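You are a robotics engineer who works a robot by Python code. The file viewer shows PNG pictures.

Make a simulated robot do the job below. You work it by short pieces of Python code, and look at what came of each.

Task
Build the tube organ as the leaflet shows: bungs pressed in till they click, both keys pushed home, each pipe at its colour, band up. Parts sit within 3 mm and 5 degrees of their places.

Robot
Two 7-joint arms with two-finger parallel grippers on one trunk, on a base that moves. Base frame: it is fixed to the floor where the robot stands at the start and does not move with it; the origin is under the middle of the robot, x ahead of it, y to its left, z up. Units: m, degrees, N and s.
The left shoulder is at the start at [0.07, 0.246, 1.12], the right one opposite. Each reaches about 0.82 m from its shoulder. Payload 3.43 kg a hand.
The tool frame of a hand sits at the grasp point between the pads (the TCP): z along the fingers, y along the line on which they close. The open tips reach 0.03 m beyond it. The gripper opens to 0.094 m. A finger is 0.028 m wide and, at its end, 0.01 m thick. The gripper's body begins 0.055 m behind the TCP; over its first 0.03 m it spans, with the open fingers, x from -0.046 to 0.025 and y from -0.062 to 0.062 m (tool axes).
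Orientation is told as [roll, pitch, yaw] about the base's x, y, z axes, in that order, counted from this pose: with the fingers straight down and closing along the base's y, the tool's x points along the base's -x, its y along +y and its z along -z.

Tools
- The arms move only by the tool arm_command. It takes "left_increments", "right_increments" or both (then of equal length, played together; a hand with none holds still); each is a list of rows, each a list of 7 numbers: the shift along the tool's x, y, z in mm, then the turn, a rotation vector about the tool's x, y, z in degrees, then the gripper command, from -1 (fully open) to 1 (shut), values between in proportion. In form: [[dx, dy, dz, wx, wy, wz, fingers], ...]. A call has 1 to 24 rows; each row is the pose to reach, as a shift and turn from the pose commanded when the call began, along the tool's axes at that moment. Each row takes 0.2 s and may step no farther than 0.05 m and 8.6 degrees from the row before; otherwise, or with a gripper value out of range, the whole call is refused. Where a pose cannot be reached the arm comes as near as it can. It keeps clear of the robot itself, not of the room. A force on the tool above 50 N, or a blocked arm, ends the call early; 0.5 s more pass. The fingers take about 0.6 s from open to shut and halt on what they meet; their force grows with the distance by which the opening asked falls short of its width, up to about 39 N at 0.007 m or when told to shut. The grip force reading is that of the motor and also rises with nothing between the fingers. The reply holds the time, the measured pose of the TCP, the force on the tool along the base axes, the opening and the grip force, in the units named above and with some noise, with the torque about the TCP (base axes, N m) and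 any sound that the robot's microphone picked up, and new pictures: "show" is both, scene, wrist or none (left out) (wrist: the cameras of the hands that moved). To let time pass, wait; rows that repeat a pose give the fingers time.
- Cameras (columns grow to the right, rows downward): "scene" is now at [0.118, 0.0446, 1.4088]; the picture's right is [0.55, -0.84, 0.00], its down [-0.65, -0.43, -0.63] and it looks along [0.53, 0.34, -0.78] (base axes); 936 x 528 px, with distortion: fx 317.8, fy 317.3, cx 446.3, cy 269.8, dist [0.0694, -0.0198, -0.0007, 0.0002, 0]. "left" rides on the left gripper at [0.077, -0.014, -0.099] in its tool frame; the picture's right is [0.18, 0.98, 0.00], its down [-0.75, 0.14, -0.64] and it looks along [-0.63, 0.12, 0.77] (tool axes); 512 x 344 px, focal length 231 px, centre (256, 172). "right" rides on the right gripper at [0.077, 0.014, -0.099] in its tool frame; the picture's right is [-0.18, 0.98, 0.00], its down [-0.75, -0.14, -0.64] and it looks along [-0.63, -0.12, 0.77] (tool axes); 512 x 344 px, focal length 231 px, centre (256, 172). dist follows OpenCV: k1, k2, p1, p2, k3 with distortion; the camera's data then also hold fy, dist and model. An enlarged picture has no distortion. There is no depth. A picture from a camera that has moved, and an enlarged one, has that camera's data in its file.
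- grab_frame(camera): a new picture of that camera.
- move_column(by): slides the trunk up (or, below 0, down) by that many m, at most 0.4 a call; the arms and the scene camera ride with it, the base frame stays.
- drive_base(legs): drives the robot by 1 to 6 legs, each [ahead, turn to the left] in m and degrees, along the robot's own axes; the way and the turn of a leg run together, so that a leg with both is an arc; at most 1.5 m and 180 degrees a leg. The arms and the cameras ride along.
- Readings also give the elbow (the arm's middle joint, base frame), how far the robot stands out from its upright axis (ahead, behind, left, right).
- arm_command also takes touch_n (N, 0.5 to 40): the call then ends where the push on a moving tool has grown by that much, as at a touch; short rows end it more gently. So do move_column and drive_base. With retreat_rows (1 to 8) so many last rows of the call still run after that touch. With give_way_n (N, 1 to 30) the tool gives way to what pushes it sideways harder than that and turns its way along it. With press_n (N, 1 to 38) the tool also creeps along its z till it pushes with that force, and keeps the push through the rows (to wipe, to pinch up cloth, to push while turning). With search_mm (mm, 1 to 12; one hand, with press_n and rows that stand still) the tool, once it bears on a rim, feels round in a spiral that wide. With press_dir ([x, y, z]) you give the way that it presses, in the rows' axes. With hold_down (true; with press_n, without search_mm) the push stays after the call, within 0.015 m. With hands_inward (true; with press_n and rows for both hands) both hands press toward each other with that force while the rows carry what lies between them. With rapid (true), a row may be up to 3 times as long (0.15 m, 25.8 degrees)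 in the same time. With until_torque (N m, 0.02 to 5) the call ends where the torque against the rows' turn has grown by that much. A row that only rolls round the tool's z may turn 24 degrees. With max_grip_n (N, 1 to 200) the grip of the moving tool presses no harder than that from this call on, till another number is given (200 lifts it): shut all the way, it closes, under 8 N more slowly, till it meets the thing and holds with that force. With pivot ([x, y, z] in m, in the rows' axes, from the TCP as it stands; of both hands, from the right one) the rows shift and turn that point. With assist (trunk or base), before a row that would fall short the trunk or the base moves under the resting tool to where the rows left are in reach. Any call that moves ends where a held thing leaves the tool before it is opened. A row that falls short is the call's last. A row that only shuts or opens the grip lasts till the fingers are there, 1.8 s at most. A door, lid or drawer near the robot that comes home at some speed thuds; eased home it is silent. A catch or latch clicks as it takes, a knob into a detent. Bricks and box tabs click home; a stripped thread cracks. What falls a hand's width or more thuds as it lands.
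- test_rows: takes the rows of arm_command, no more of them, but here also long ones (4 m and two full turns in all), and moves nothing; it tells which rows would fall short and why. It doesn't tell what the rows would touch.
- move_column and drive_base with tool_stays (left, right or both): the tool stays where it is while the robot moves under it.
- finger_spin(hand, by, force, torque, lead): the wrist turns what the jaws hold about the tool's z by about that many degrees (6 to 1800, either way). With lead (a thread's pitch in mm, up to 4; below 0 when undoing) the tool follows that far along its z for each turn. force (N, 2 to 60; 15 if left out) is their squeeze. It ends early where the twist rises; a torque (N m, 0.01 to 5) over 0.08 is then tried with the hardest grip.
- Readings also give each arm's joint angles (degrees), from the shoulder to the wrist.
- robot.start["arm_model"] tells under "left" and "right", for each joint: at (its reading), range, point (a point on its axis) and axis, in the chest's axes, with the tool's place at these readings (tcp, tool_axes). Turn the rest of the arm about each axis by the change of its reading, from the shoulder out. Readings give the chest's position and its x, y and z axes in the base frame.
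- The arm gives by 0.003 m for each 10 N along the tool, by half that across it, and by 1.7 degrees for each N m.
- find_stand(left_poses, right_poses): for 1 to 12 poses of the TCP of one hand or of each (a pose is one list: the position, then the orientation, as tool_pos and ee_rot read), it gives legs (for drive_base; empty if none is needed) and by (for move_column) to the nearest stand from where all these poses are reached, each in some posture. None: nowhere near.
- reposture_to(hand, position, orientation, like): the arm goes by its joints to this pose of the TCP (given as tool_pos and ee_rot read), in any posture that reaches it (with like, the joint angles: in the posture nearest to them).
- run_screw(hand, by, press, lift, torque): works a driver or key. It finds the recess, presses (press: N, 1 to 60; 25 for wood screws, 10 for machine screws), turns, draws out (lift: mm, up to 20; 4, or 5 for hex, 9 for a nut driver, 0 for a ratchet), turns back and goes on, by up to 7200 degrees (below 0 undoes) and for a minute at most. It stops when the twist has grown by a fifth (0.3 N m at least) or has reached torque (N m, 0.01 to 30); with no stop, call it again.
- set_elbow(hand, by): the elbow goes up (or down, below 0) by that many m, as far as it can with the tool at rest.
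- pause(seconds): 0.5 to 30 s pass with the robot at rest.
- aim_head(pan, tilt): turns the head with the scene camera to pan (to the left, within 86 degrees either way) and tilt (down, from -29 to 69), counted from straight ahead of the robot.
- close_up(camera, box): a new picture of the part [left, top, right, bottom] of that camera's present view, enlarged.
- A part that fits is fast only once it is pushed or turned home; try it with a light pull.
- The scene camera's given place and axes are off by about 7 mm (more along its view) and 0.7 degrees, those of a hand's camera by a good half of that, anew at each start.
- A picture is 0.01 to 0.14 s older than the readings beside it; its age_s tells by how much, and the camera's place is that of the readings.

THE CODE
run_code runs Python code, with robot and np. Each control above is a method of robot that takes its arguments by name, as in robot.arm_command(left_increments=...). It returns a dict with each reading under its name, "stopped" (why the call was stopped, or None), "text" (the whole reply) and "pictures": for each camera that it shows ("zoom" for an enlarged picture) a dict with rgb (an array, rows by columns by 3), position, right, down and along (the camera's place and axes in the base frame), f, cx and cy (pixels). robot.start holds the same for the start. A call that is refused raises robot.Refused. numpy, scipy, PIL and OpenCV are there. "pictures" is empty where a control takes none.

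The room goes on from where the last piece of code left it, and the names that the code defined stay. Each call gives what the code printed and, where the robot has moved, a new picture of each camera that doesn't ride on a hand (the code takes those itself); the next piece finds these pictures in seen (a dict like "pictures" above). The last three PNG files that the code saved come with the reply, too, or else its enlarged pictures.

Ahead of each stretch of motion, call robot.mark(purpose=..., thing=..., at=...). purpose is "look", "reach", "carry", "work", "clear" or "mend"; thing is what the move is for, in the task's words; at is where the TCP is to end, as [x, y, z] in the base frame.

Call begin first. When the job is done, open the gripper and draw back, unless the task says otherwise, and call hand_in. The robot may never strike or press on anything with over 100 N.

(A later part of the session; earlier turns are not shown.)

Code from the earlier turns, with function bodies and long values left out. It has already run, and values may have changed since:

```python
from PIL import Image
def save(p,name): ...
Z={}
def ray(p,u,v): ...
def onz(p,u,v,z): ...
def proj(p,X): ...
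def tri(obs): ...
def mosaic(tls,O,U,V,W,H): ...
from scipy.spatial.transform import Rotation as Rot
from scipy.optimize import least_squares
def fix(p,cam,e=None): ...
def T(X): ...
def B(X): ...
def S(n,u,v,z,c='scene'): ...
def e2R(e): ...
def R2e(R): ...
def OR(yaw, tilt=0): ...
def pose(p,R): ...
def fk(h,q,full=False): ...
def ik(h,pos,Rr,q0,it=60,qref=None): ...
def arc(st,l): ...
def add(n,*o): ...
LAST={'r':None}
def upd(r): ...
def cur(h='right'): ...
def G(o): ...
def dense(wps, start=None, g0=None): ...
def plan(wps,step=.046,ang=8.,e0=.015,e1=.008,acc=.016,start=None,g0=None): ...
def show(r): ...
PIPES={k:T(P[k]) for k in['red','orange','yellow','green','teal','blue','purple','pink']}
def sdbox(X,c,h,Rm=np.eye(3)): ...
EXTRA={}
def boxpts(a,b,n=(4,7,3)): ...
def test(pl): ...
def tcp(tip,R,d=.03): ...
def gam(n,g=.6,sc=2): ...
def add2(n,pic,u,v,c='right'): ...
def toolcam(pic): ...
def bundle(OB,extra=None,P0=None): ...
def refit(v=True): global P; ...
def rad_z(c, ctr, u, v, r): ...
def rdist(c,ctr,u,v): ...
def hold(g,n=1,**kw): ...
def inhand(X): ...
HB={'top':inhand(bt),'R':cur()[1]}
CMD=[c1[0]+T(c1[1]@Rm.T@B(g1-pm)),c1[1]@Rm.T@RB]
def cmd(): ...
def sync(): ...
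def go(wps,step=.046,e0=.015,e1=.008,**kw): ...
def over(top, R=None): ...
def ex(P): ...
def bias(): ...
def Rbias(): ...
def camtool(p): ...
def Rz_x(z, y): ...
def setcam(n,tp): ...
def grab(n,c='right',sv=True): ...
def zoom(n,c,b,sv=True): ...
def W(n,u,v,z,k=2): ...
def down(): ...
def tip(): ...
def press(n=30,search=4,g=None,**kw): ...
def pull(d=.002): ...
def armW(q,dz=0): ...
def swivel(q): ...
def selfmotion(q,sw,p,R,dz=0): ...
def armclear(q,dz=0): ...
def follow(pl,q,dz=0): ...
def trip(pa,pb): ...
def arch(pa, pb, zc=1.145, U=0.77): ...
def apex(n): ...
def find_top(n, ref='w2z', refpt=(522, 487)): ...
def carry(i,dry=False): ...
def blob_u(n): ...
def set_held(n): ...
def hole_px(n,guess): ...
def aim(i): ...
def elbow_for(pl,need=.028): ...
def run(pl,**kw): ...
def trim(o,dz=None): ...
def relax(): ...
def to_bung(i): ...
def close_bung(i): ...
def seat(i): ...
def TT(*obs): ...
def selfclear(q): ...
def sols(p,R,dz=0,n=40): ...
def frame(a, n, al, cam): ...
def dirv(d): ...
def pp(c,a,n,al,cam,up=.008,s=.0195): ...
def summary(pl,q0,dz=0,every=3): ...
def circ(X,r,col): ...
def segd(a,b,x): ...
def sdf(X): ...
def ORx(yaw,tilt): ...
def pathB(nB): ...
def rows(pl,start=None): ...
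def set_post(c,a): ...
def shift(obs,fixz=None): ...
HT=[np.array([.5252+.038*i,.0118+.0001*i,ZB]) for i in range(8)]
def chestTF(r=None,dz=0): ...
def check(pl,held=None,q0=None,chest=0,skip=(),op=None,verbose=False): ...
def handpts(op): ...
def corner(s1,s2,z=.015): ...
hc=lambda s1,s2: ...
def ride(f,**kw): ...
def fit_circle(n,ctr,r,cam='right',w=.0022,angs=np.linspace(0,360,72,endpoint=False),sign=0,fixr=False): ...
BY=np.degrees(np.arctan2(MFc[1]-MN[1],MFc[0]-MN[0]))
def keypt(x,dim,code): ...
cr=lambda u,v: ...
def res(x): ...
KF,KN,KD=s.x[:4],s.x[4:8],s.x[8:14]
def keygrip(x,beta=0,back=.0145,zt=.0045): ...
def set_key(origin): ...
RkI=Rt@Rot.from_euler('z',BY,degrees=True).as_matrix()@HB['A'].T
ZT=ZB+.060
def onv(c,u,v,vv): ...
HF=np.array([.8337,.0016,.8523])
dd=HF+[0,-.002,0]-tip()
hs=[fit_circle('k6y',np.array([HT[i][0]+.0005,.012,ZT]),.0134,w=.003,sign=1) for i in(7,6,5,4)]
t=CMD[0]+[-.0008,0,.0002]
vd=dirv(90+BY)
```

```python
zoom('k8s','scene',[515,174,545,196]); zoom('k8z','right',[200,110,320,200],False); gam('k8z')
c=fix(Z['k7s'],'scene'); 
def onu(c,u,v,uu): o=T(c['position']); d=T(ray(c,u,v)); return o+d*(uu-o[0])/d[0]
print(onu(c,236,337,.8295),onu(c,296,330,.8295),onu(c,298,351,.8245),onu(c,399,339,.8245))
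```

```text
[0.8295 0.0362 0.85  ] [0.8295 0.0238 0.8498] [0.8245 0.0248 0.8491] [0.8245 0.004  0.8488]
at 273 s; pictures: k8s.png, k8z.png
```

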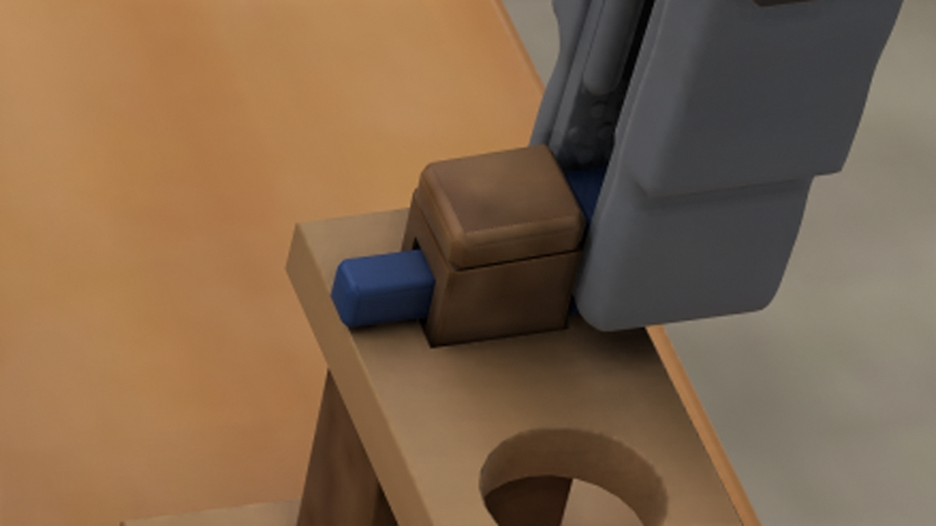

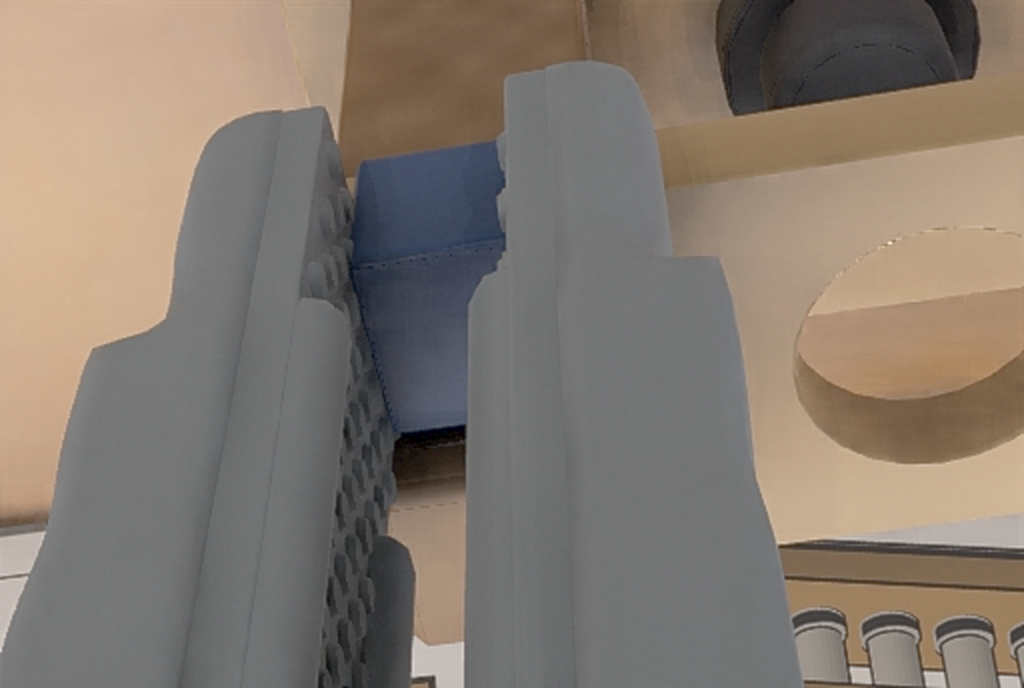

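```python
t=CMD[0].copy(); Rk=CMD[1].copy(); O=G(.026)
pl=[(t-vd*.003,Rk,1.0),(t-vd*.003,Rk,O),(t-vd*.003,Rk,O),(t-vd*.012+[0,0,.0005],Rk,O),(t-vd*.026+[0,0,.001],Rk,O),(t-vd*.03+[0,0,.001],Rk,O),(t-vd*.03+[0,0,.001],Rk,G(.003)),(t-vd*.03+[0,0,.001],Rk,G(.003))]
r=run(pl); zoom('k9s','scene',[515,174,545,196]);
c=fix(Z['k9s'],'scene')
```

```text
t 275.5 T [ 0.8339 -0.0387  0.8838] z [-0.007   0.0017 -1.    ] F [ 0.1 -0.9 -0.2] op 0.0034 gf 0.0 q [158.0, 41.6, -35.1, 88.8, -6.4, -58.6, -80.1] cz 1.0861 ["right joints allow a turn about the tool's z of: [290.0, -100.0]"]
   err mm [0.9 0.4 0.4] deg [-0.   0.3  0.2]
at 276 s; pictures: scene, k9s.png
```

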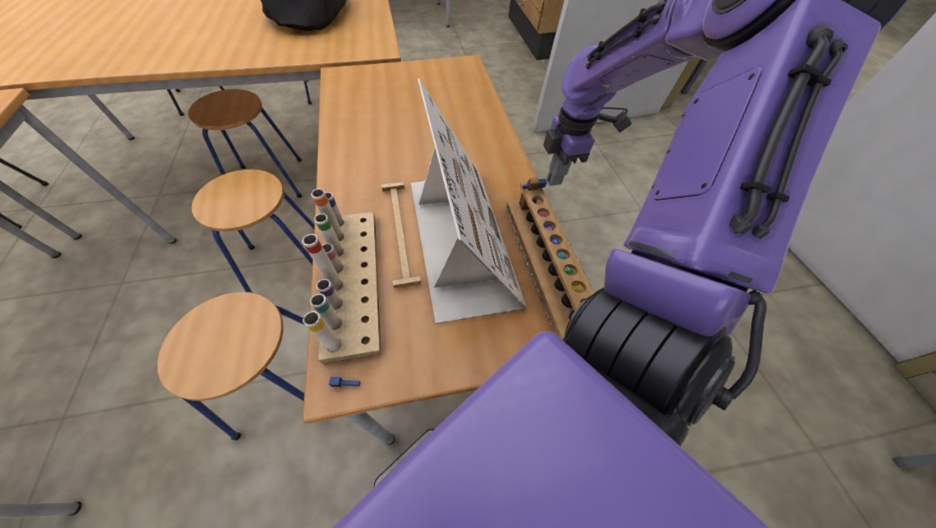

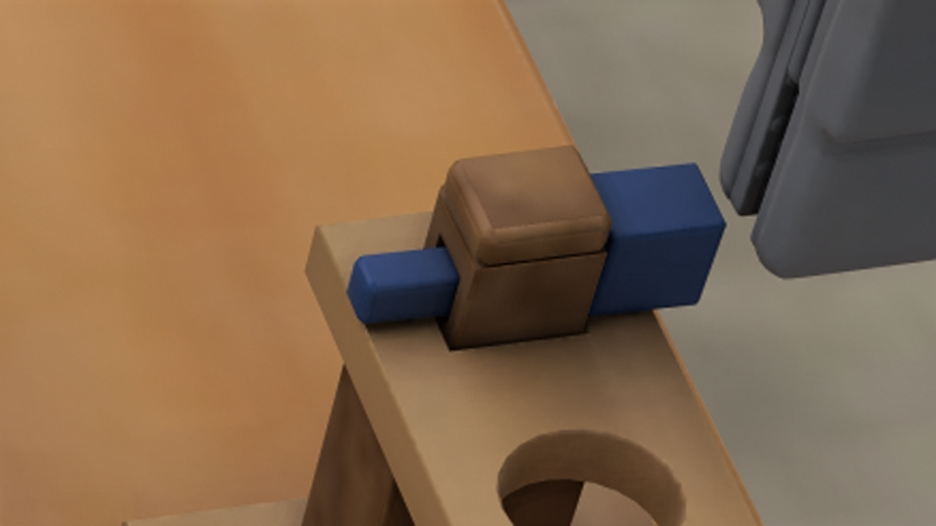

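```python
print('before',onu(c,697,302,.8265),onu(c,724,224,.8265),onu(c,587,333,.8245),onu(c,451,350,.8245),onu(c,365,324,.8295))
t=CMD[0]+[0,0,-.001]
r=run([(t+vd*.002*k,Rk,G(.003)) for k in range(1,7)],touch_n=2.5)
zoom('k10s','scene',[515,174,545,196]);
```

```text
before [ 0.8265 -0.0165  0.8488] [ 0.8265 -0.0166  0.8638] [0.8245 0.0009 0.8474] [0.8245 0.022  0.8475] [0.8295 0.0342 0.85  ]
t 277.1 T [ 0.8338 -0.0277  0.8811] z [-0.007 -0.    -1.   ] F [ 0.9 -1.8 -0.2] op 0.0034 gf 0.1 q [157.2, 40.6, -34.0, 90.0, -6.5, -57.6, -79.0] cz 1.0861 ["right joints allow a turn about the tool's z of: [290.0, -110.0]"]
   err mm [ 0.8 -0.6 -1.3] deg [-0.1  0.3  0.2]
at 277 s; pictures: scene, k10s.png
```

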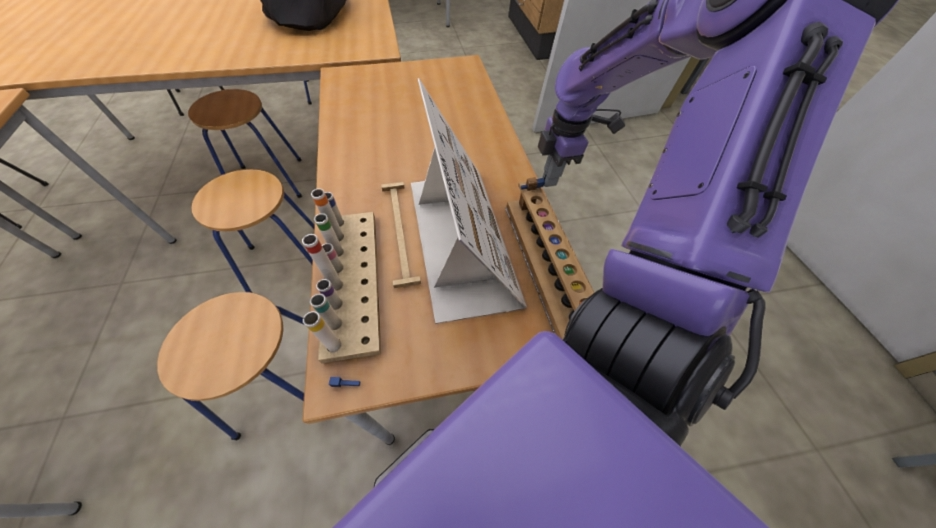

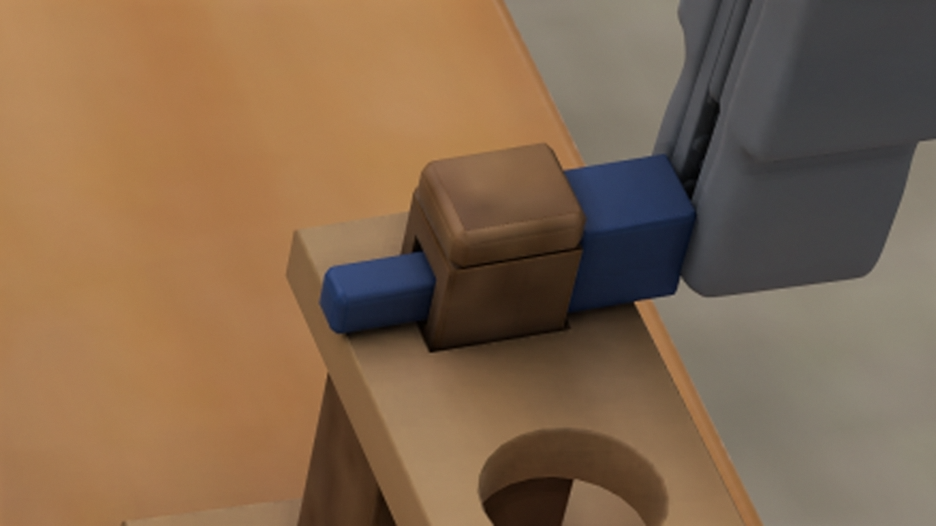

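```python
robot.mark(purpose='clear',thing='far key',at=list(B(CMD[0]+[0,-.02,.19])))
r=go([(CMD[0]-vd*.012+[0,0,.002],None,None,.005),(CMD[0]-vd*.02+[0,0,.025],None,G(.03))],e0=.006,e1=.015)
r=ride(robot.move_column,by=.17)
kd=dirv(KN[3]); RN=Rot.from_rotvec(B(kd)*np.radians(5)).as_matrix()@OR(KN[3]+180,0); print(T(RN[:,2]))
side=T(RN[:,1]); gN=tcp(np.array(KN[:3])-kd*.0175+[0,0,.0048]+side*[1,1,0]*.003,RN); print(gN,side)
robot.mark(purpose='reach',thing='near key',at=list(B(gN)))
r=ride(robot.drive_base,legs=[[-.12,0]])
zoom('v1','scene',[470,200,590,350])
pl=plan([([.70,.10,1.11],OR(86,0),G(.034),.07),([.64,.28,1.115],OR(82,0),None,.07),(gN+[-.02,-.01,.22],RN,None,.07),(gN+[-.012,0,.11],RN,None,.03),(gN+[-.006,0,.05],RN,None)],start=cmd())
full=pl+plan([(gN,RN,None)],start=pl[-1][:2],g0=G(.034)); check(full); summary(full,LAST['r']['right_joint angles'],every=3); print(test(full))
```

```text
t 278.1 T [ 0.8352 -0.0472  0.906 ] z [-0.007 -0.    -1.   ] F [ 0.3  1.1 -0.3] op 0.0294 gf 0.0 q [160.1, 39.9, -37.1, 88.0, -3.6, -61.8, -81.2] cz 1.0878 ["right joints allow a turn about the tool's z of: [290.0, -100.0]"]
   err mm [ 2.2 -0.1 -1.4] deg [-0.1  0.3  0.2]
t 280.8 T [ 0.8355 -0.047   1.0746] z [-0.007 -0.    -1.   ] F [ 0.4 -0.4 -0.1] op 0.0294 gf 0.0 q [159.8, 39.6, -37.2, 87.9, -3.1, -61.9, -81.5] cz 1.2569 
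  stopped None [0.1343, 0.3279, 40.3]
[ 0.085  -0.0195 -0.9962]
[0.4879 0.4872 0.7957] [-0.971   0.2225 -0.0872]
t 282.4 T [ 0.7303 -0.1071  1.0772] z [-0.0052  0.0017 -1.    ] F [ 0.1 -0.3 -0.2] op 0.0294 gf 0.1 q [159.8, 39.5, -37.1, 87.8, -3.0, -62.0, -81.4] cz 1.2565 
  stopped None [0.0418, 0.252, 40.6]
23 rows; close: {'table': (0.002, 22), 'yellow': (0.014, 22)} d 0.419 0.546 ikerr 0.0002 qend [ 97. -23.  19.  70. -33. -37.  25.] maxdq 15.0
0 [ 0.7251 -0.0848  1.0819] [160.  37. -36.  92.  -3. -60. -79.] sw 15 leaf 0.347 self 0.162 e 0.0
3 [0.7078 0.0417 1.1011] [158.  23. -25. 102.   2. -57. -65.] sw 10 leaf 0.269 self 0.134 e 0.0
6 [0.6755 0.1735 1.112 ] [156.  10. -12. 106.  10. -56. -50.] sw 4 leaf 0.22 self 0.101 e 0.0
9 [0.6215 0.2972 1.103 ] [153.  -4.   2. 106.  17. -54. -36.] sw -3 leaf 0.208 self 0.066 e 0.0
12 [0.5392 0.3955 1.0568] [151. -19.  14. 106.  23. -46. -23.] sw -9 leaf 0.209 self 0.026 e 0.0
15 [0.4721 0.4785 0.9814] [135. -23.  27.  95.  -5. -42.  12.] sw 5 leaf 0.237 self 0.0 e 0.0
18 [0.4803 0.4872 0.8613] [110. -23.  23.  81. -27. -37.  24.] sw 15 leaf 0.183 self 0.012 e 0.0
21 [0.4865 0.4872 0.8072] [ 99. -23.  19.  72. -32. -37.  25.] sw 18 leaf 0.156 self 0.017 e 0.0
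22 [0.4879 0.4872 0.7957] [ 97. -23.  19.  70. -33. -37.  25.] sw 18 leaf 0.151 self 0.017 e 0.0
every row is in reach
at 282 s; pictures: scene, v1.png
```

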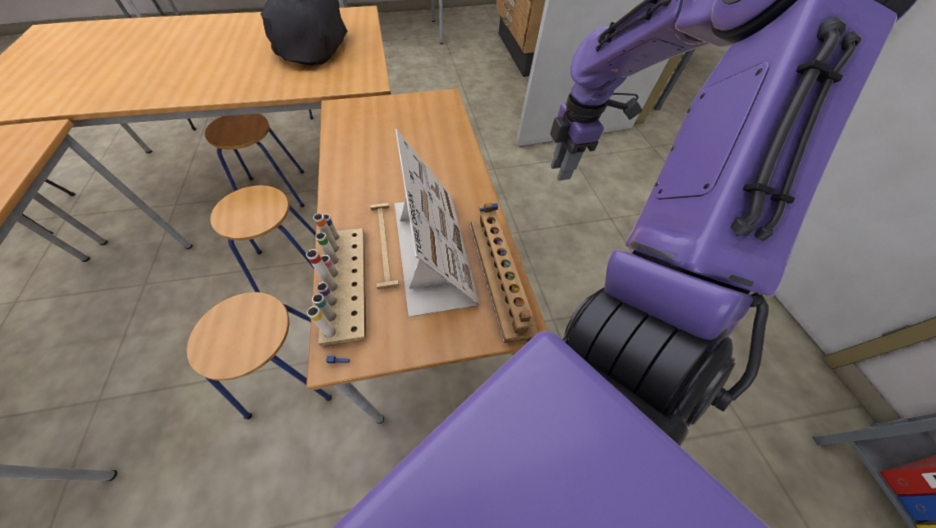

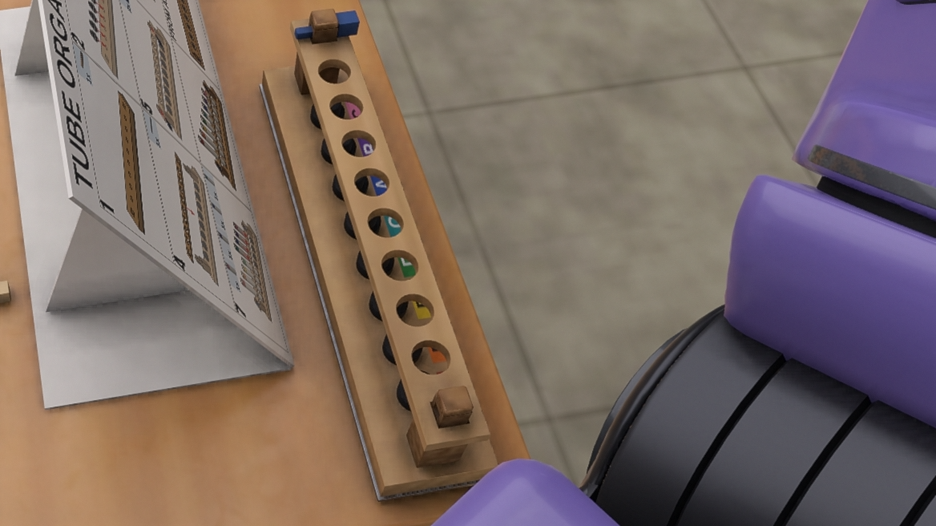

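```python
r=run(pl); print(swivel(r['right_joint angles']),T(r['right_elbow'])); summary(plan([(gN,RN,None)],start=cmd()),r['right_joint angles'],every=2)
grab('n1'); zoom('n1z','right',[190,40,310,140],False); gam('n1z'); zoom('n1s','scene',[290,280,390,380])
c=fix(Z['n1z'],'right'); print([(cd,(proj(c,B(keypt(KN,KD,cd)))*2).round()) for cd in[('h',0,1,1),('h',0,-1,1),('h',1,1,1),('h',1,-1,1),('s',1,1,1),('s',1,-1,1)]])
```

```text
t 287.8 T [0.4817 0.488  0.8419] z [ 0.0773 -0.0215 -0.9968] F [0.1 0.6 0.8] op 0.0333 gf 0.0 q [101.6, -13.6, 31.8, 78.5, -48.0, -45.1, 37.0] cz 1.2573 ["right joints allow a turn about the tool's z of: [60.0, -220.0]"]
   err mm [-0.2  0.8 -3.8] deg [-0.1  0.4 -0.1]
31.88440505901707 [0.4687 0.278  1.2888]
0 [0.4839 0.4872 0.8285] [ 99. -14.  31.  77. -49. -44.  37.] sw 32 leaf 0.149 self 0.033 e 0.0
2 [0.4879 0.4872 0.7957] [ 93. -15.  29.  71. -50. -43.  35.] sw 33 leaf 0.132 self 0.032 e 0.0
[(('h', 0, 1, 1), array([409., 521.])), (('h', 0, -1, 1), array([527., 505.])), (('h', 1, 1, 1), array([370., 372.])), (('h', 1, -1, 1), array([495., 354.])), (('s', 1, 1, 1), array([326., -17.])), (('s', 1, -1, 1), array([399., -31.]))]
at 288 s; pictures: scene, n1.png, n1z.png, n1s.png
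```

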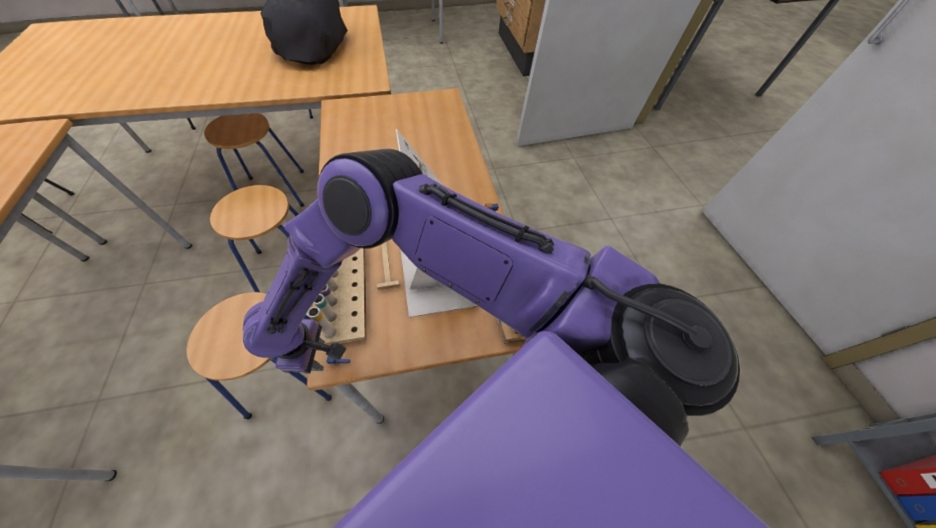

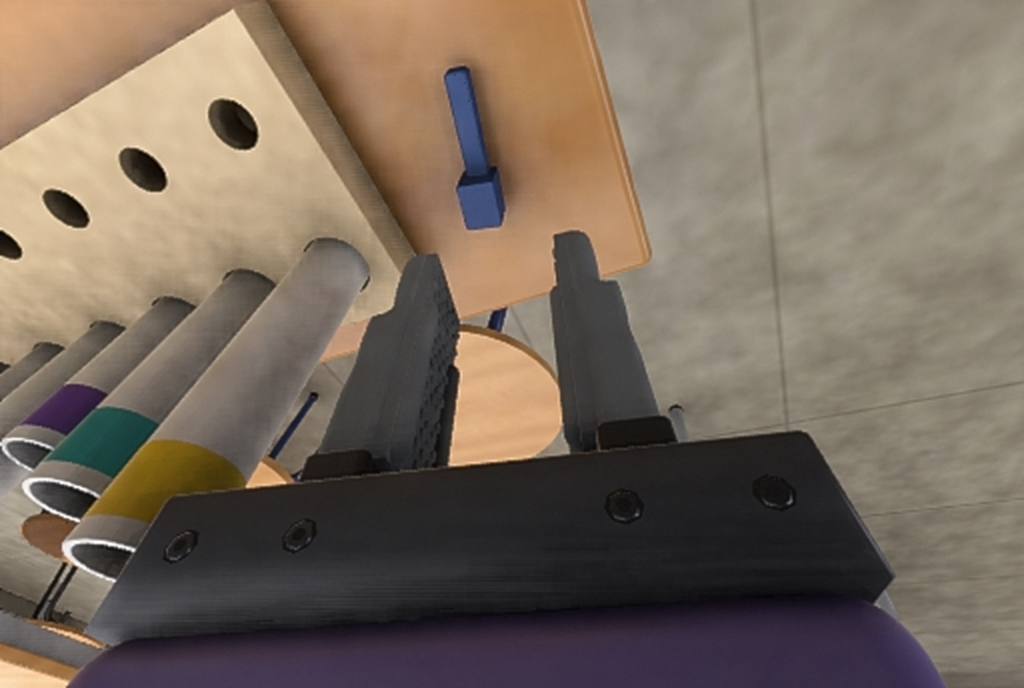

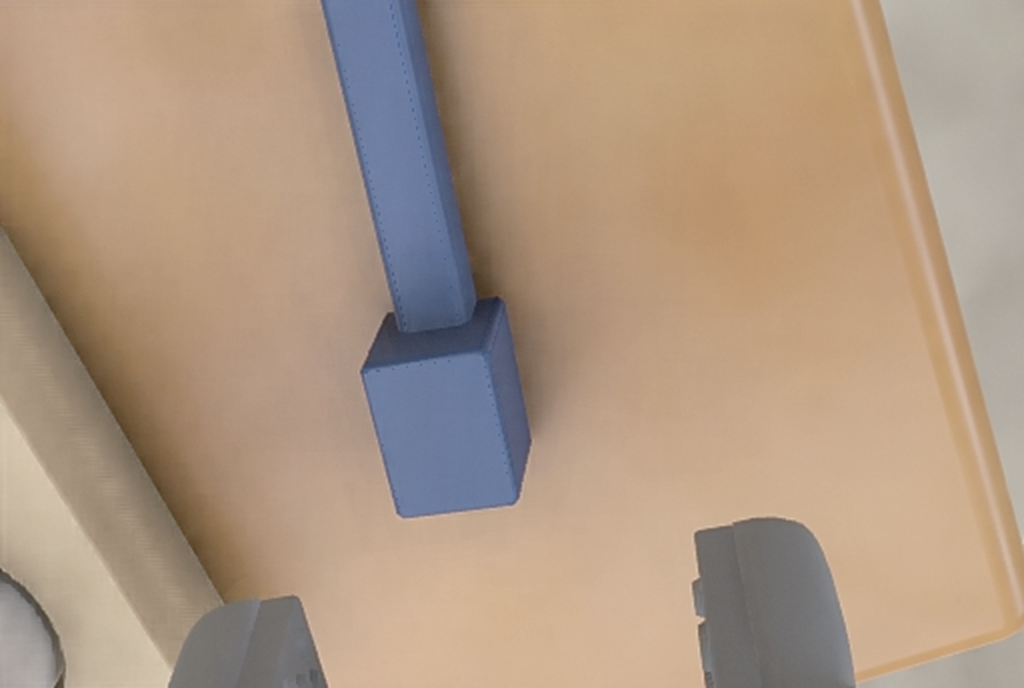

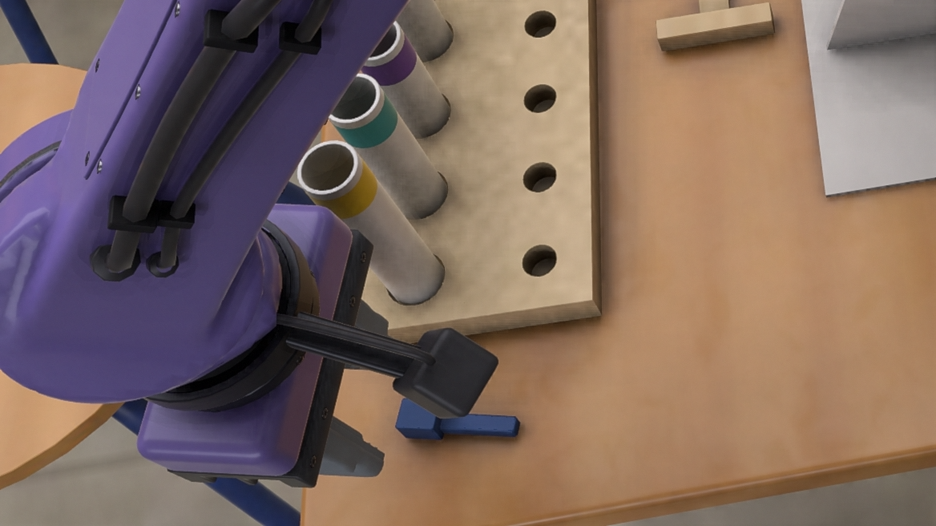

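```python
import inspect
obs=[('n1z',keypt(KN,KD,cd),u,v) for cd,u,v in [(('h',0,1,1),399,518),(('h',0,-1,1),517,503),(('h',1,1,1),361,371),(('h',1,-1,1),486,352),(('h',1,-1,0),499,296)]]
dN=shift(obs,fixz=.001)
print(cur(),cmd(),bias(),T(RN[:,0]),T(RN[:,1]),T(RN[:,2]))
grab('n2'); gam('n2')
print(LAST['r'].keys())
```

```text
shift [ 0.0009 -0.0006 -0.0001] res 0.8
(array([0.4817, 0.488 , 0.8419]), array([[-0.0471, -0.9957,  0.0799],
       [-0.9989,  0.0467, -0.0073],
       [ 0.0035, -0.0802, -0.9968]])) (array([0.4819, 0.4872, 0.8457]), array([[-0.0446, -0.9952,  0.0871],
       [-0.999 ,  0.0445, -0.0039],
       [ 0.    , -0.0872, -0.9962]])) [-0.0002  0.0008 -0.0038] [-0.2233 -0.9747  0.    ] [-0.971   0.2225 -0.0872] [ 0.085  -0.0195 -0.9962]
dict_keys(['stopped', 'text', 'time_s', 'left_tool_pos', 'left_ee_rot', 'left_force', 'left_wrist_torque', 'left_opening', 'left_gripper_force', 'left_joint angles', 'left_elbow', 'right_tool_pos', 'right_ee_rot', 'right_force', 'right_wrist_torque', 'right_opening', 'right_gripper_force', 'right_joint angles', 'right_elbow', "right joints allow a turn about the tool's z of", 'trunk travel left (down, up)', 'robot x, y, heading', 'stands out', 'chest position', 'chest axes', 'head pan, tilt', 'pictures'])
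at 288 s; pictures: n2.png
```

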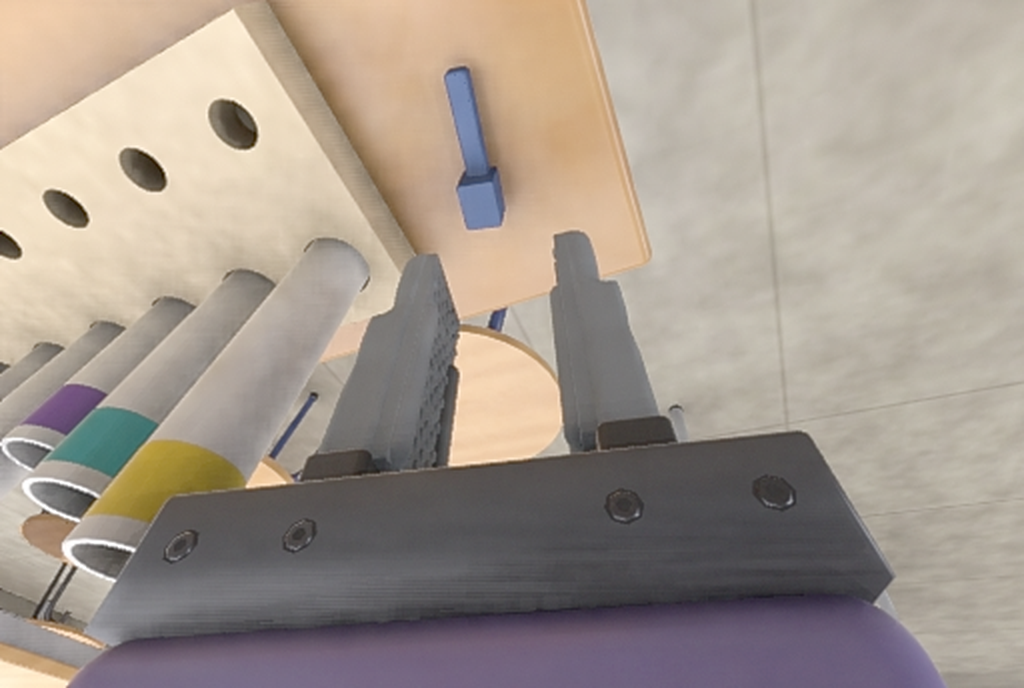

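```python
KN[:2]+=dN[:2]; gN2=gN+[dN[0],dN[1],.0007]
robot.mark(purpose='reach',thing='near key',at=list(B(gN2)))
CMD[0]+=bias()*.7
r=go([(gN2,RN,None)],e0=.012,e1=.005)
print(cur()[0]-gN2, cur()[0]+.03*T(cur()[1][:,2]))
grab('n3'); gam('n3')
```

```text
t 288.9 T [0.4885 0.4851 0.7965] z [ 0.0773 -0.0215 -0.9968] F [-0.4  0.3  0.9] op 0.0333 gf 0.0 q [93.7, -14.9, 28.4, 71.2, -49.2, -42.9, 34.6] cz 1.2574 ["right joints allow a turn about the tool's z of: [150.0, -220.0]"]
   err mm [-0.3 -1.6  0.1] deg [-0.1  0.4 -0.1]
[-0.0003 -0.0016  0.0001] [0.4908 0.4844 0.7666]
at 289 s; pictures: scene, n3.png
```

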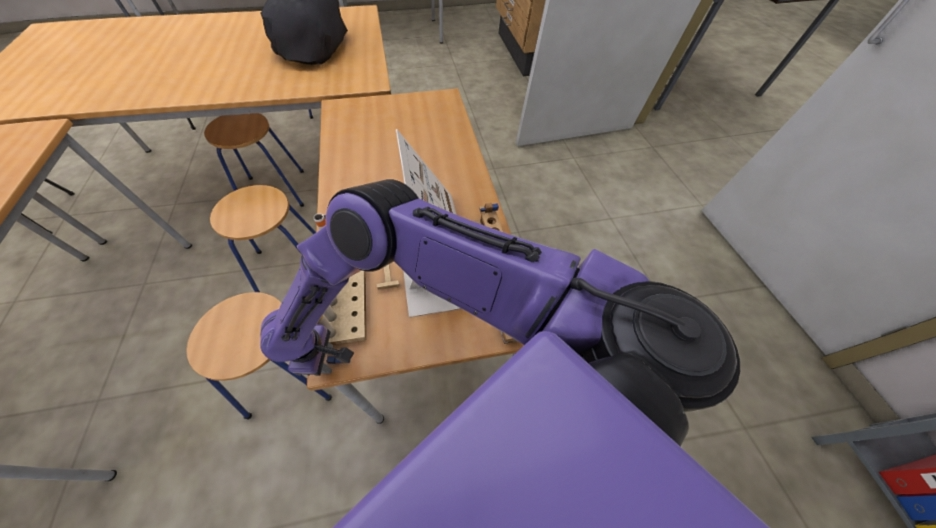

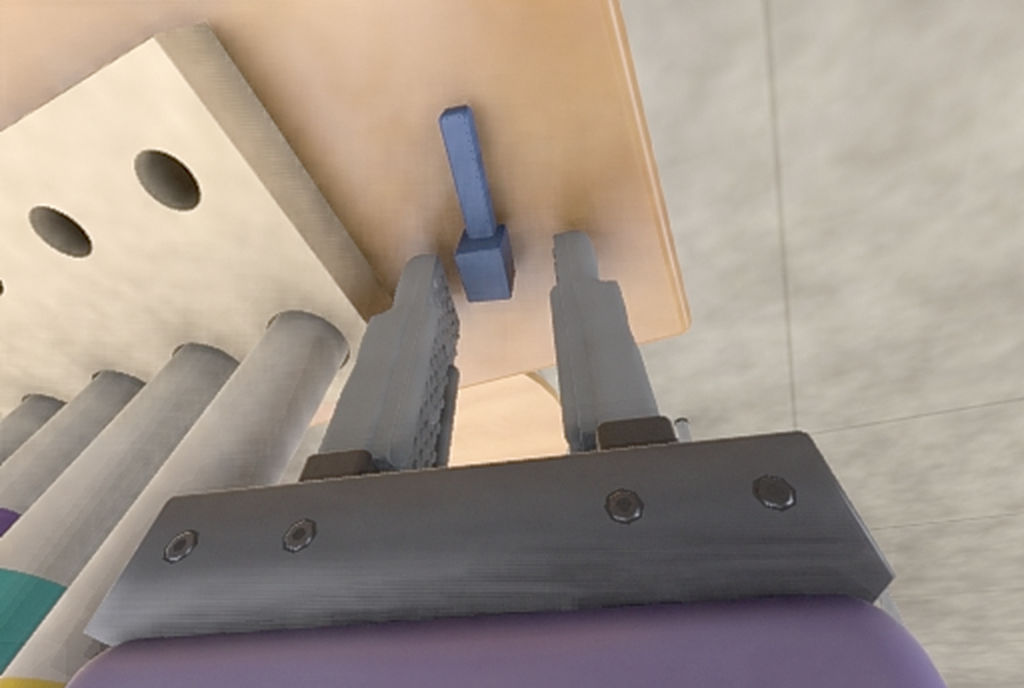

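```python
r=hold(1.0,3)
zoom('n4z','right',[170,30,330,170]); 
im=(255*(Z['n4z']['rgb']/255.)**.6).astype(np.uint8); Image.fromarray(im).resize((im.shape[1]*2,im.shape[0]*2),Image.LANCZOS).save('n4z.png'); print(im.shape)
for cd in [('h',0,1,1),('h',0,-1,1),('h',1,1,1),('h',1,-1,1),('s',1,1,1),('s',1,-1,1)]:
    print(cd,(proj(fix(Z['n4z'],'right'),B(keypt(KN,KD,cd)))*2).round())
```

```text
t 289.8 T [0.4889 0.4842 0.7968] z [ 0.0773 -0.0215 -0.9968] F [ 0.5 -0.2  2.5] op 0.013 gf 39.0 q [93.9, -14.9, 28.3, 71.5, -49.3, -42.7, 34.7] cz 1.2573 ["right joints allow a turn about the tool's z of: [150.0, -220.0]"]
(344, 512, 3)
('h', 0, 1, 1) [441. 595.]
('h', 0, -1, 1) [545. 584.]
('h', 1, 1, 1) [406. 476.]
('h', 1, -1, 1) [519. 462.]
('s', 1, 1, 1) [365. 139.]
('s', 1, -1, 1) [432. 127.]
at 290 s; pictures: scene, n4z.png
```

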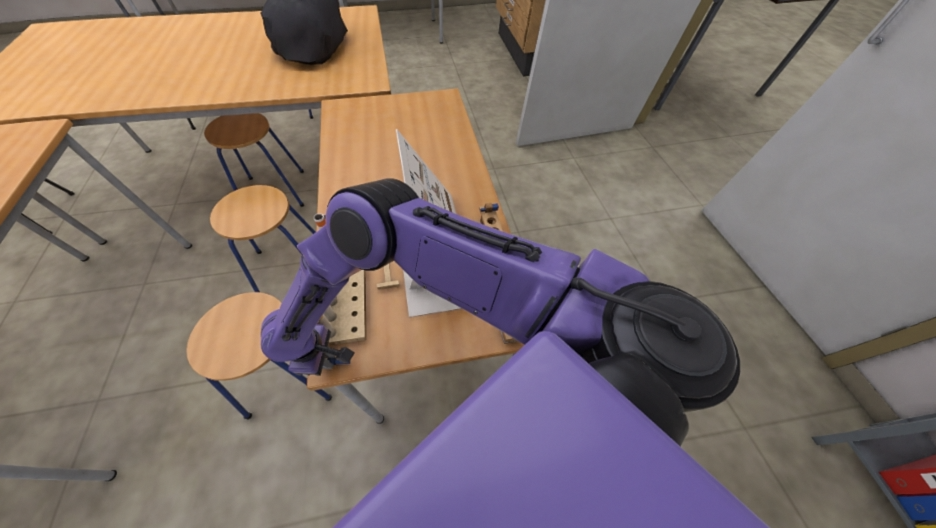

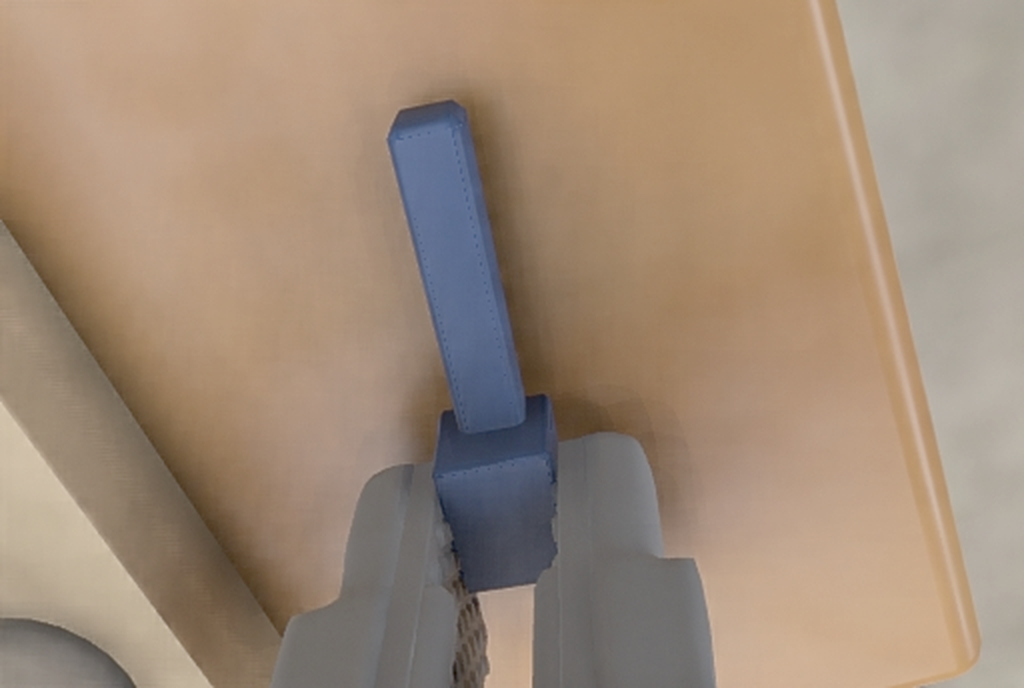

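```python
HL,HW,HH,SL,SW,SH=KD
def kloc(code):
    part,s,t,h=code
    l=(-HL*(1-s) if part=='h' else SL*s); w=(HW if part=='h' else SW)/2*t; z=(HH if part=='h' else SH)*h
    return np.array([-w,l,z])   # key frame: x right, y along, z up
obs=[(('h',0,1,1),468,591),(('h',1,1,1),434,477),(('h',1,-1,1),545,457),(('h',1,-1,0),548,395),(('h',1,1,0),441,411),(('s',1,1,1),388,139),(('s',1,-1,1),455,121)]
p,R=cur(); c=fix(Z['n4z'],'right')
A0=np.stack([[0,1,0],[1,0,0],[0,0,-1]],1).astype(float)   # key axes in tool frame
print(np.linalg.det(A0))
def res(x):
    A=Rot.from_rotvec(x[3:]).as_matrix()@A0
    r=[(proj(c,B(p)+R@(x[:3]+A@kloc(cd)))*2-[u,v])/4 for cd,u,v in obs]
    return np.r_[np.ravel(r),(x[2]-.0358)/.001,x[3]/.03,x[4]/.02,x[5]/.03,x[1]/.001]
s=least_squares(res,[.016,0,.035,0,0,0],x_scale=.001); print(s.x[:3],np.degrees(s.x[3:]),s.fun.round(1))
kx=s.x.copy(); A=Rot.from_rotvec(kx[3:]).as_matrix()@A0
print('tip',kx[:3]+A@[0,.0345,.0039]); print('prev far',HB)
print(PIPES,EXTRA)
```

```text
1.0
[0.0151 0.     0.0362] [-0.2472  0.7121 -0.4273] [-0.4  0.5 -0.2 -0.5  0.6 -0.2 -0.2  0.1  0.3  0.6 -0.3 -0.6  0.1  0.4
  0.4 -0.1  0.6 -0.2  0. ]
tip [ 0.0495 -0.0002  0.0318]
prev far {'top': array([-0.0475,  0.0003,  0.0303]), 'R': array([[ 0.1744, -0.9843, -0.0253],
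       [-0.9695, -0.1762,  0.1701],
       [-0.1719, -0.0052, -0.9851]]), 'A': array([[-0.    , -1.    , -0.0017],
       [-1.    , -0.    ,  0.0017],
       [-0.0017,  0.0017, -1.    ]]), 'face': array([-0.013 ,  0.0003,  0.0342])}
{'red': array([0.6884, 0.4716, 0.935 ]), 'orange': array([0.82  , 0.4688, 0.9163]), 'yellow': array([0.5553, 0.4744, 0.9023]), 'green': array([0.776 , 0.4695, 0.8929]), 'teal': array([0.6   , 0.4735, 0.8801]), 'blue': array([0.8616, 0.466 , 0.8699]), 'purple': array([0.6429, 0.4721, 0.8591]), 'pink': array([0.7312, 0.4699, 0.854 ])} {'postN': (array([0.4832, 0.0118, 0.827 ]), array([0.013, 0.015, 0.04 ])), 'board': (array([0.658, 0.012, 0.774]), array([0.198, 0.042, 0.013])), 'bungs': (array([0.658, 0.012, 0.798]), array([0.143, 0.011, 0.01 ])), 'postF': (array([0.8335, 0.0118, 0.827 ]), array([0.013, 0.016, 0.04 ])), 'rail': (array([0.658 , 0.0115, 0.842 ]), array([0.196, 0.022, 0.005]))}
at 290 s; pictures: none, as the robot has not moved
```

```python
HB['A']=A0.copy(); HB['face']=np.array([.0151,0,.0360]); HB['top']=np.array([.0496,-.0001,.0319])
RI=OR(-90+BY,0); HN=np.array([0.4835,0.0010,0.8523])
pre=over(HN-vd*.015,RI); print(pre,vd)
p0=cmd()[0]
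held=boxpts([-.002,-.007,.02],[.05,.007,.036],(6,2,2))
wps=[(p0+[-.008,0,.07],RN,None,.03),(np.array([.47,.40,.93]),OR(55,0),None,.05),(np.array([.468,.17,.95]),OR(-20,0),None,.08),(pre+[0,-.005,.06],OR(-85),None,.03),(pre,RI,None)]
pl=plan(wps,start=cmd(),e0=.012,e1=.006)
check(pl,held=held,op=.013); summary(pl,LAST['r']['right_joint angles'],every=2); print(test(pl))
```

```text
[ 0.4837 -0.0636  0.8842] [-0.0017  1.      0.    ]
25 rows; close: {'table': (0.019, 0), 'yellow': (0.015, 0), 'postN': (0.01, 24), 'rail': (0.003, 24)} d 0.253 0.533 ikerr 0.0362 qend [145.  42. -47. 133. -30.   7.  88.] maxdq 9.0
0 [0.4865 0.4867 0.8161] [ 97. -15.  29.  74. -49. -43.  36.] sw 31 leaf 0.143 self 0.033 e 0.0
2 [0.4781 0.4648 0.8824] [111. -11.  32.  90. -46. -42.  42.] sw 29 leaf 0.166 self 0.036 e 0.0
4 [0.4714 0.402  0.922 ] [123.  -3.  30. 108. -44. -34.  52.] sw 25 leaf 0.142 self 0.047 e 0.0
6 [0.4696 0.3543 0.9339] [131.  -3.  25. 118. -43. -26.  63.] sw 18 leaf 0.116 self 0.049 e 0.0
8 [0.4692 0.3055 0.9382] [136.  -3.  19. 126. -41. -17.  71.] sw 12 leaf 0.095 self 0.05 e 0.0
10 [0.4688 0.2567 0.9425] [140.  -3.  12. 134. -38. -10.  77.] sw 6 leaf 0.085 self 0.054 e 0.0
12 [0.4687 0.2079 0.9461] [142.  -2.   5. 140. -36.  -3.  80.] sw 2 leaf 0.091 self 0.061 e 0.0
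14 [0.4699 0.157  0.9481] [144.   2.  -4. 144. -34.   2.  82.] sw -1 leaf 0.107 self 0.073 e 0.008
16 [0.4727 0.0986 0.9482] [145.   9. -17. 144. -34.   5.  82.] sw -2 leaf 0.134 self 0.094 e 0.033
18 [0.4765 0.0402 0.9468] [148.  19. -31. 144. -35.   5.  82.] sw -3 leaf 0.183 self 0.12 e 0.028
20 [ 0.4804 -0.0183  0.9454] [155.  28. -45. 144. -35.   1.  84.] sw -1 leaf 0.233 self 0.146 e 0.0
22 [ 0.4836 -0.0653  0.9276] [157.  36. -54. 138. -32.  -0.  87.] sw 0 leaf 0.263 self 0.164 e 0.0
24 [ 0.4837 -0.0636  0.8842] [145.  42. -47. 133. -30.   7.  88.] sw -4 leaf 0.241 self 0.169 e 0.0
right hand would fall short: row 9, 10, 11, 12 (row 9: joint 4 at its end (1 is at the shoulder); short by 0.058 m and 16.0 degrees; another posture of the arm reaches the last pose; with assist the robot looks for a place from which the rows are in reach)
at 290 s; pictures: scene
```

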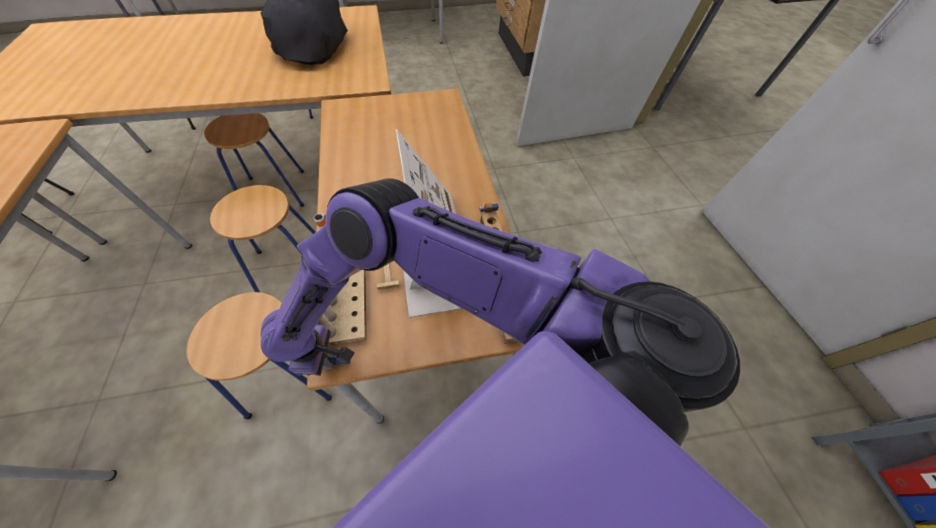

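```python
wps=[(p0+[-.008,0,.06],RN,None,.03),(np.array([.47,.39,.90]),OR(55,0),None,.05),(np.array([.482,.20,.905]),OR(-5,0),None,.08),(np.array([.528,.06,.928]),OR(-50,0),None,.06),(pre+[.006,-.012,.04],OR(-87),None,.03),(pre,RI,None)]
pl=plan(wps,start=cmd(),e0=.012,e1=.006)
check(pl,held=held,op=.013); qe=summary(pl,LAST['r']['right_joint angles'],every=2); print(test(pl))
home=over(HN+vd*.0345,RI); pl2=plan([(home,RI,None)],start=(pre,RI),step=.01); summary(pl2,qe,every=2)
for i,(p,R,g) in enumerate(pl[-9:]):
    X=p+T(np.vstack([handpts(.013),held])@R.T); d=sdf(X); print(p,{k:round(float(d[k].min()),3) for k in('postN','rail','leaf')})
```

```text
25 rows; close: {'leaf': (0.02, 13), 'table': (0.018, 0), 'yellow': (0.016, 0), 'postN': (0.01, 24), 'rail': (0.003, 24)} d 0.285 0.533 ikerr 0.0 qend [145.  42. -47. 133. -30.   7.  88.] maxdq 9.0
0 [0.4862 0.4867 0.8157] [ 97. -15.  29.  74. -49. -43.  36.] sw 31 leaf 0.143 self 0.032 e 0.0
2 [0.4773 0.4556 0.8704] [110. -11.  31.  91. -47. -40.  43.] sw 28 leaf 0.156 self 0.037 e 0.0
4 [0.472  0.3879 0.8954] [121.  -5.  27. 108. -47. -29.  54.] sw 22 leaf 0.12 self 0.045 e 0.0
6 [0.4732 0.3392 0.9013] [127.  -6.  21. 117. -47. -19.  64.] sw 15 leaf 0.088 self 0.043 e 0.0
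8 [0.4763 0.2895 0.9026] [130.  -7.  14. 124. -45. -10.  71.] sw 7 leaf 0.062 self 0.042 e 0.0
10 [0.4806 0.2404 0.9045] [132.  -6.   7. 130. -42.  -2.  75.] sw 1 leaf 0.051 self 0.045 e 0.0
12 [0.4885 0.1921 0.9083] [133.  -2.  -0. 135. -40.   3.  78.] sw -2 leaf 0.058 self 0.058 e 0.0
14 [0.5014 0.1415 0.9147] [135.   6.  -9. 137. -38.   4.  80.] sw -2 leaf 0.083 self 0.08 e 0.0
16 [0.5157 0.0925 0.9222] [139.  15. -18. 137. -36.   1.  82.] sw -1 leaf 0.12 self 0.105 e 0.0
18 [0.5187 0.0407 0.9262] [143.  23. -28. 137. -34.  -0.  84.] sw 0 leaf 0.164 self 0.127 e 0.0
20 [ 0.5064 -0.0167  0.9259] [149.  31. -41. 137. -33.   0.  85.] sw 0 leaf 0.215 self 0.149 e 0.0
22 [ 0.4916 -0.0657  0.9204] [155.  38. -52. 135. -32.  -1.  87.] sw 0 leaf 0.258 self 0.165 e 0.0
24 [ 0.4837 -0.0636  0.8842] [145.  42. -47. 133. -30.   7.  88.] sw -4 leaf 0.241 self 0.169 e 0.0
every row is in reach
0 [ 0.4837 -0.0537  0.8842] [143.  40. -45. 134. -29.   8.  88.] sw -4 leaf 0.233 self 0.166 e 0.0
2 [ 0.4837 -0.0338  0.8842] [140.  37. -40. 135. -27.  10.  89.] sw -4 leaf 0.216 self 0.159 e 0.0
4 [ 0.4836 -0.0141  0.8842] [137.  34. -36. 136. -24.  11.  91.] sw -5 leaf 0.2 self 0.151 e 0.0
[0.5157 0.0925 0.9222] {'postN': 0.055, 'rail': 0.059, 'leaf': 0.068}
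[0.519  0.0679 0.9247] {'postN': 0.04, 'rail': 0.05, 'leaf': 0.083}
[0.5187 0.0407 0.9262] {'postN': 0.03, 'rail': 0.043, 'leaf': 0.101}
[0.5142 0.0121 0.9266] {'postN': 0.024, 'rail': 0.044, 'leaf': 0.114}
[ 0.5064 -0.0167  0.9259] {'postN': 0.023, 'rail': 0.043, 'leaf': 0.129}
[ 0.4982 -0.0454  0.925 ] {'postN': 0.022, 'rail': 0.042, 'leaf': 0.149}
[ 0.4916 -0.0657  0.9204] {'postN': 0.021, 'rail': 0.038, 'leaf': 0.163}
[ 0.4856 -0.0675  0.8971] {'postN': 0.014, 'rail': 0.016, 'leaf': 0.155}
[ 0.4837 -0.0636  0.8842] {'postN': 0.01, 'rail': 0.003, 'leaf': 0.147}
at 290 s; pictures: scene
```

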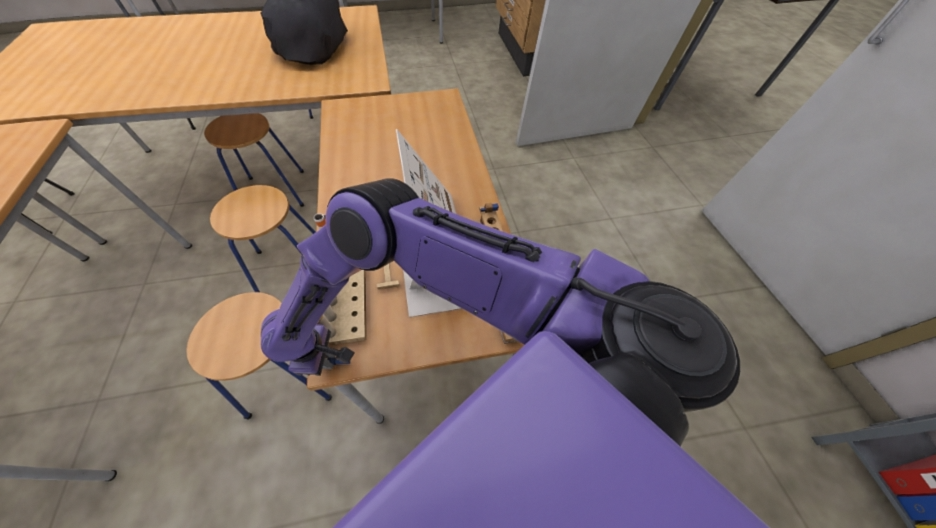

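```python
pre=over(HN-vd*.016+[0,0,.003],RI)
wps=[(p0+[-.008,0,.06],RN,None,.03),(np.array([.468,.39,.90]),OR(55,0),None,.05),(np.array([.474,.19,.90]),OR(-5,0),None,.07),(np.array([.528,.06,.928]),OR(-50,0),None,.06),(pre+[.006,-.012,.037],OR(-87),None,.03),(pre,RI,None)]
pl=plan(wps,start=cmd(),e0=.015,e1=.006,ang=8.4)
check(pl,held=held,op=.013); t=test(pl); print(t,len(pl))
if t.startswith('every'):
    robot.mark(purpose='carry',thing='near key',at=list(B(pre)))
    r=run(pl)
    print(tip())
    grab('n5'); gam('n5')
    zoom('n5s','scene',[470,290,560,370])
```

```text
24 rows; close: {'leaf': (0.03, 12), 'table': (0.021, 0), 'yellow': (0.016, 0), 'postN': (0.011, 23), 'rail': (0.006, 23)} d 0.282 0.532 ikerr 0.0 qend [146.  42. -48. 133. -32.   6.  89.] maxdq 10.0
every row is in reach 24
t 295.2 T [ 0.487  -0.0668  0.8901] z [-0.0069 -0.0088 -0.9999] F [ 0.3 -0.1  0.1] op 0.013 gf 38.5 q [146.7, 41.5, -47.8, 132.5, -22.1, 4.4, 80.1] cz 1.2568 ["right joints allow a turn about the tool's z of: [200.0, -320.0]"]
   err mm [ 3.3 -2.2  2.9] deg [-0.5  0.4  0.2]
[ 0.4865 -0.0174  0.8578]
at 295 s; pictures: scene, n5.png, n5s.png
```

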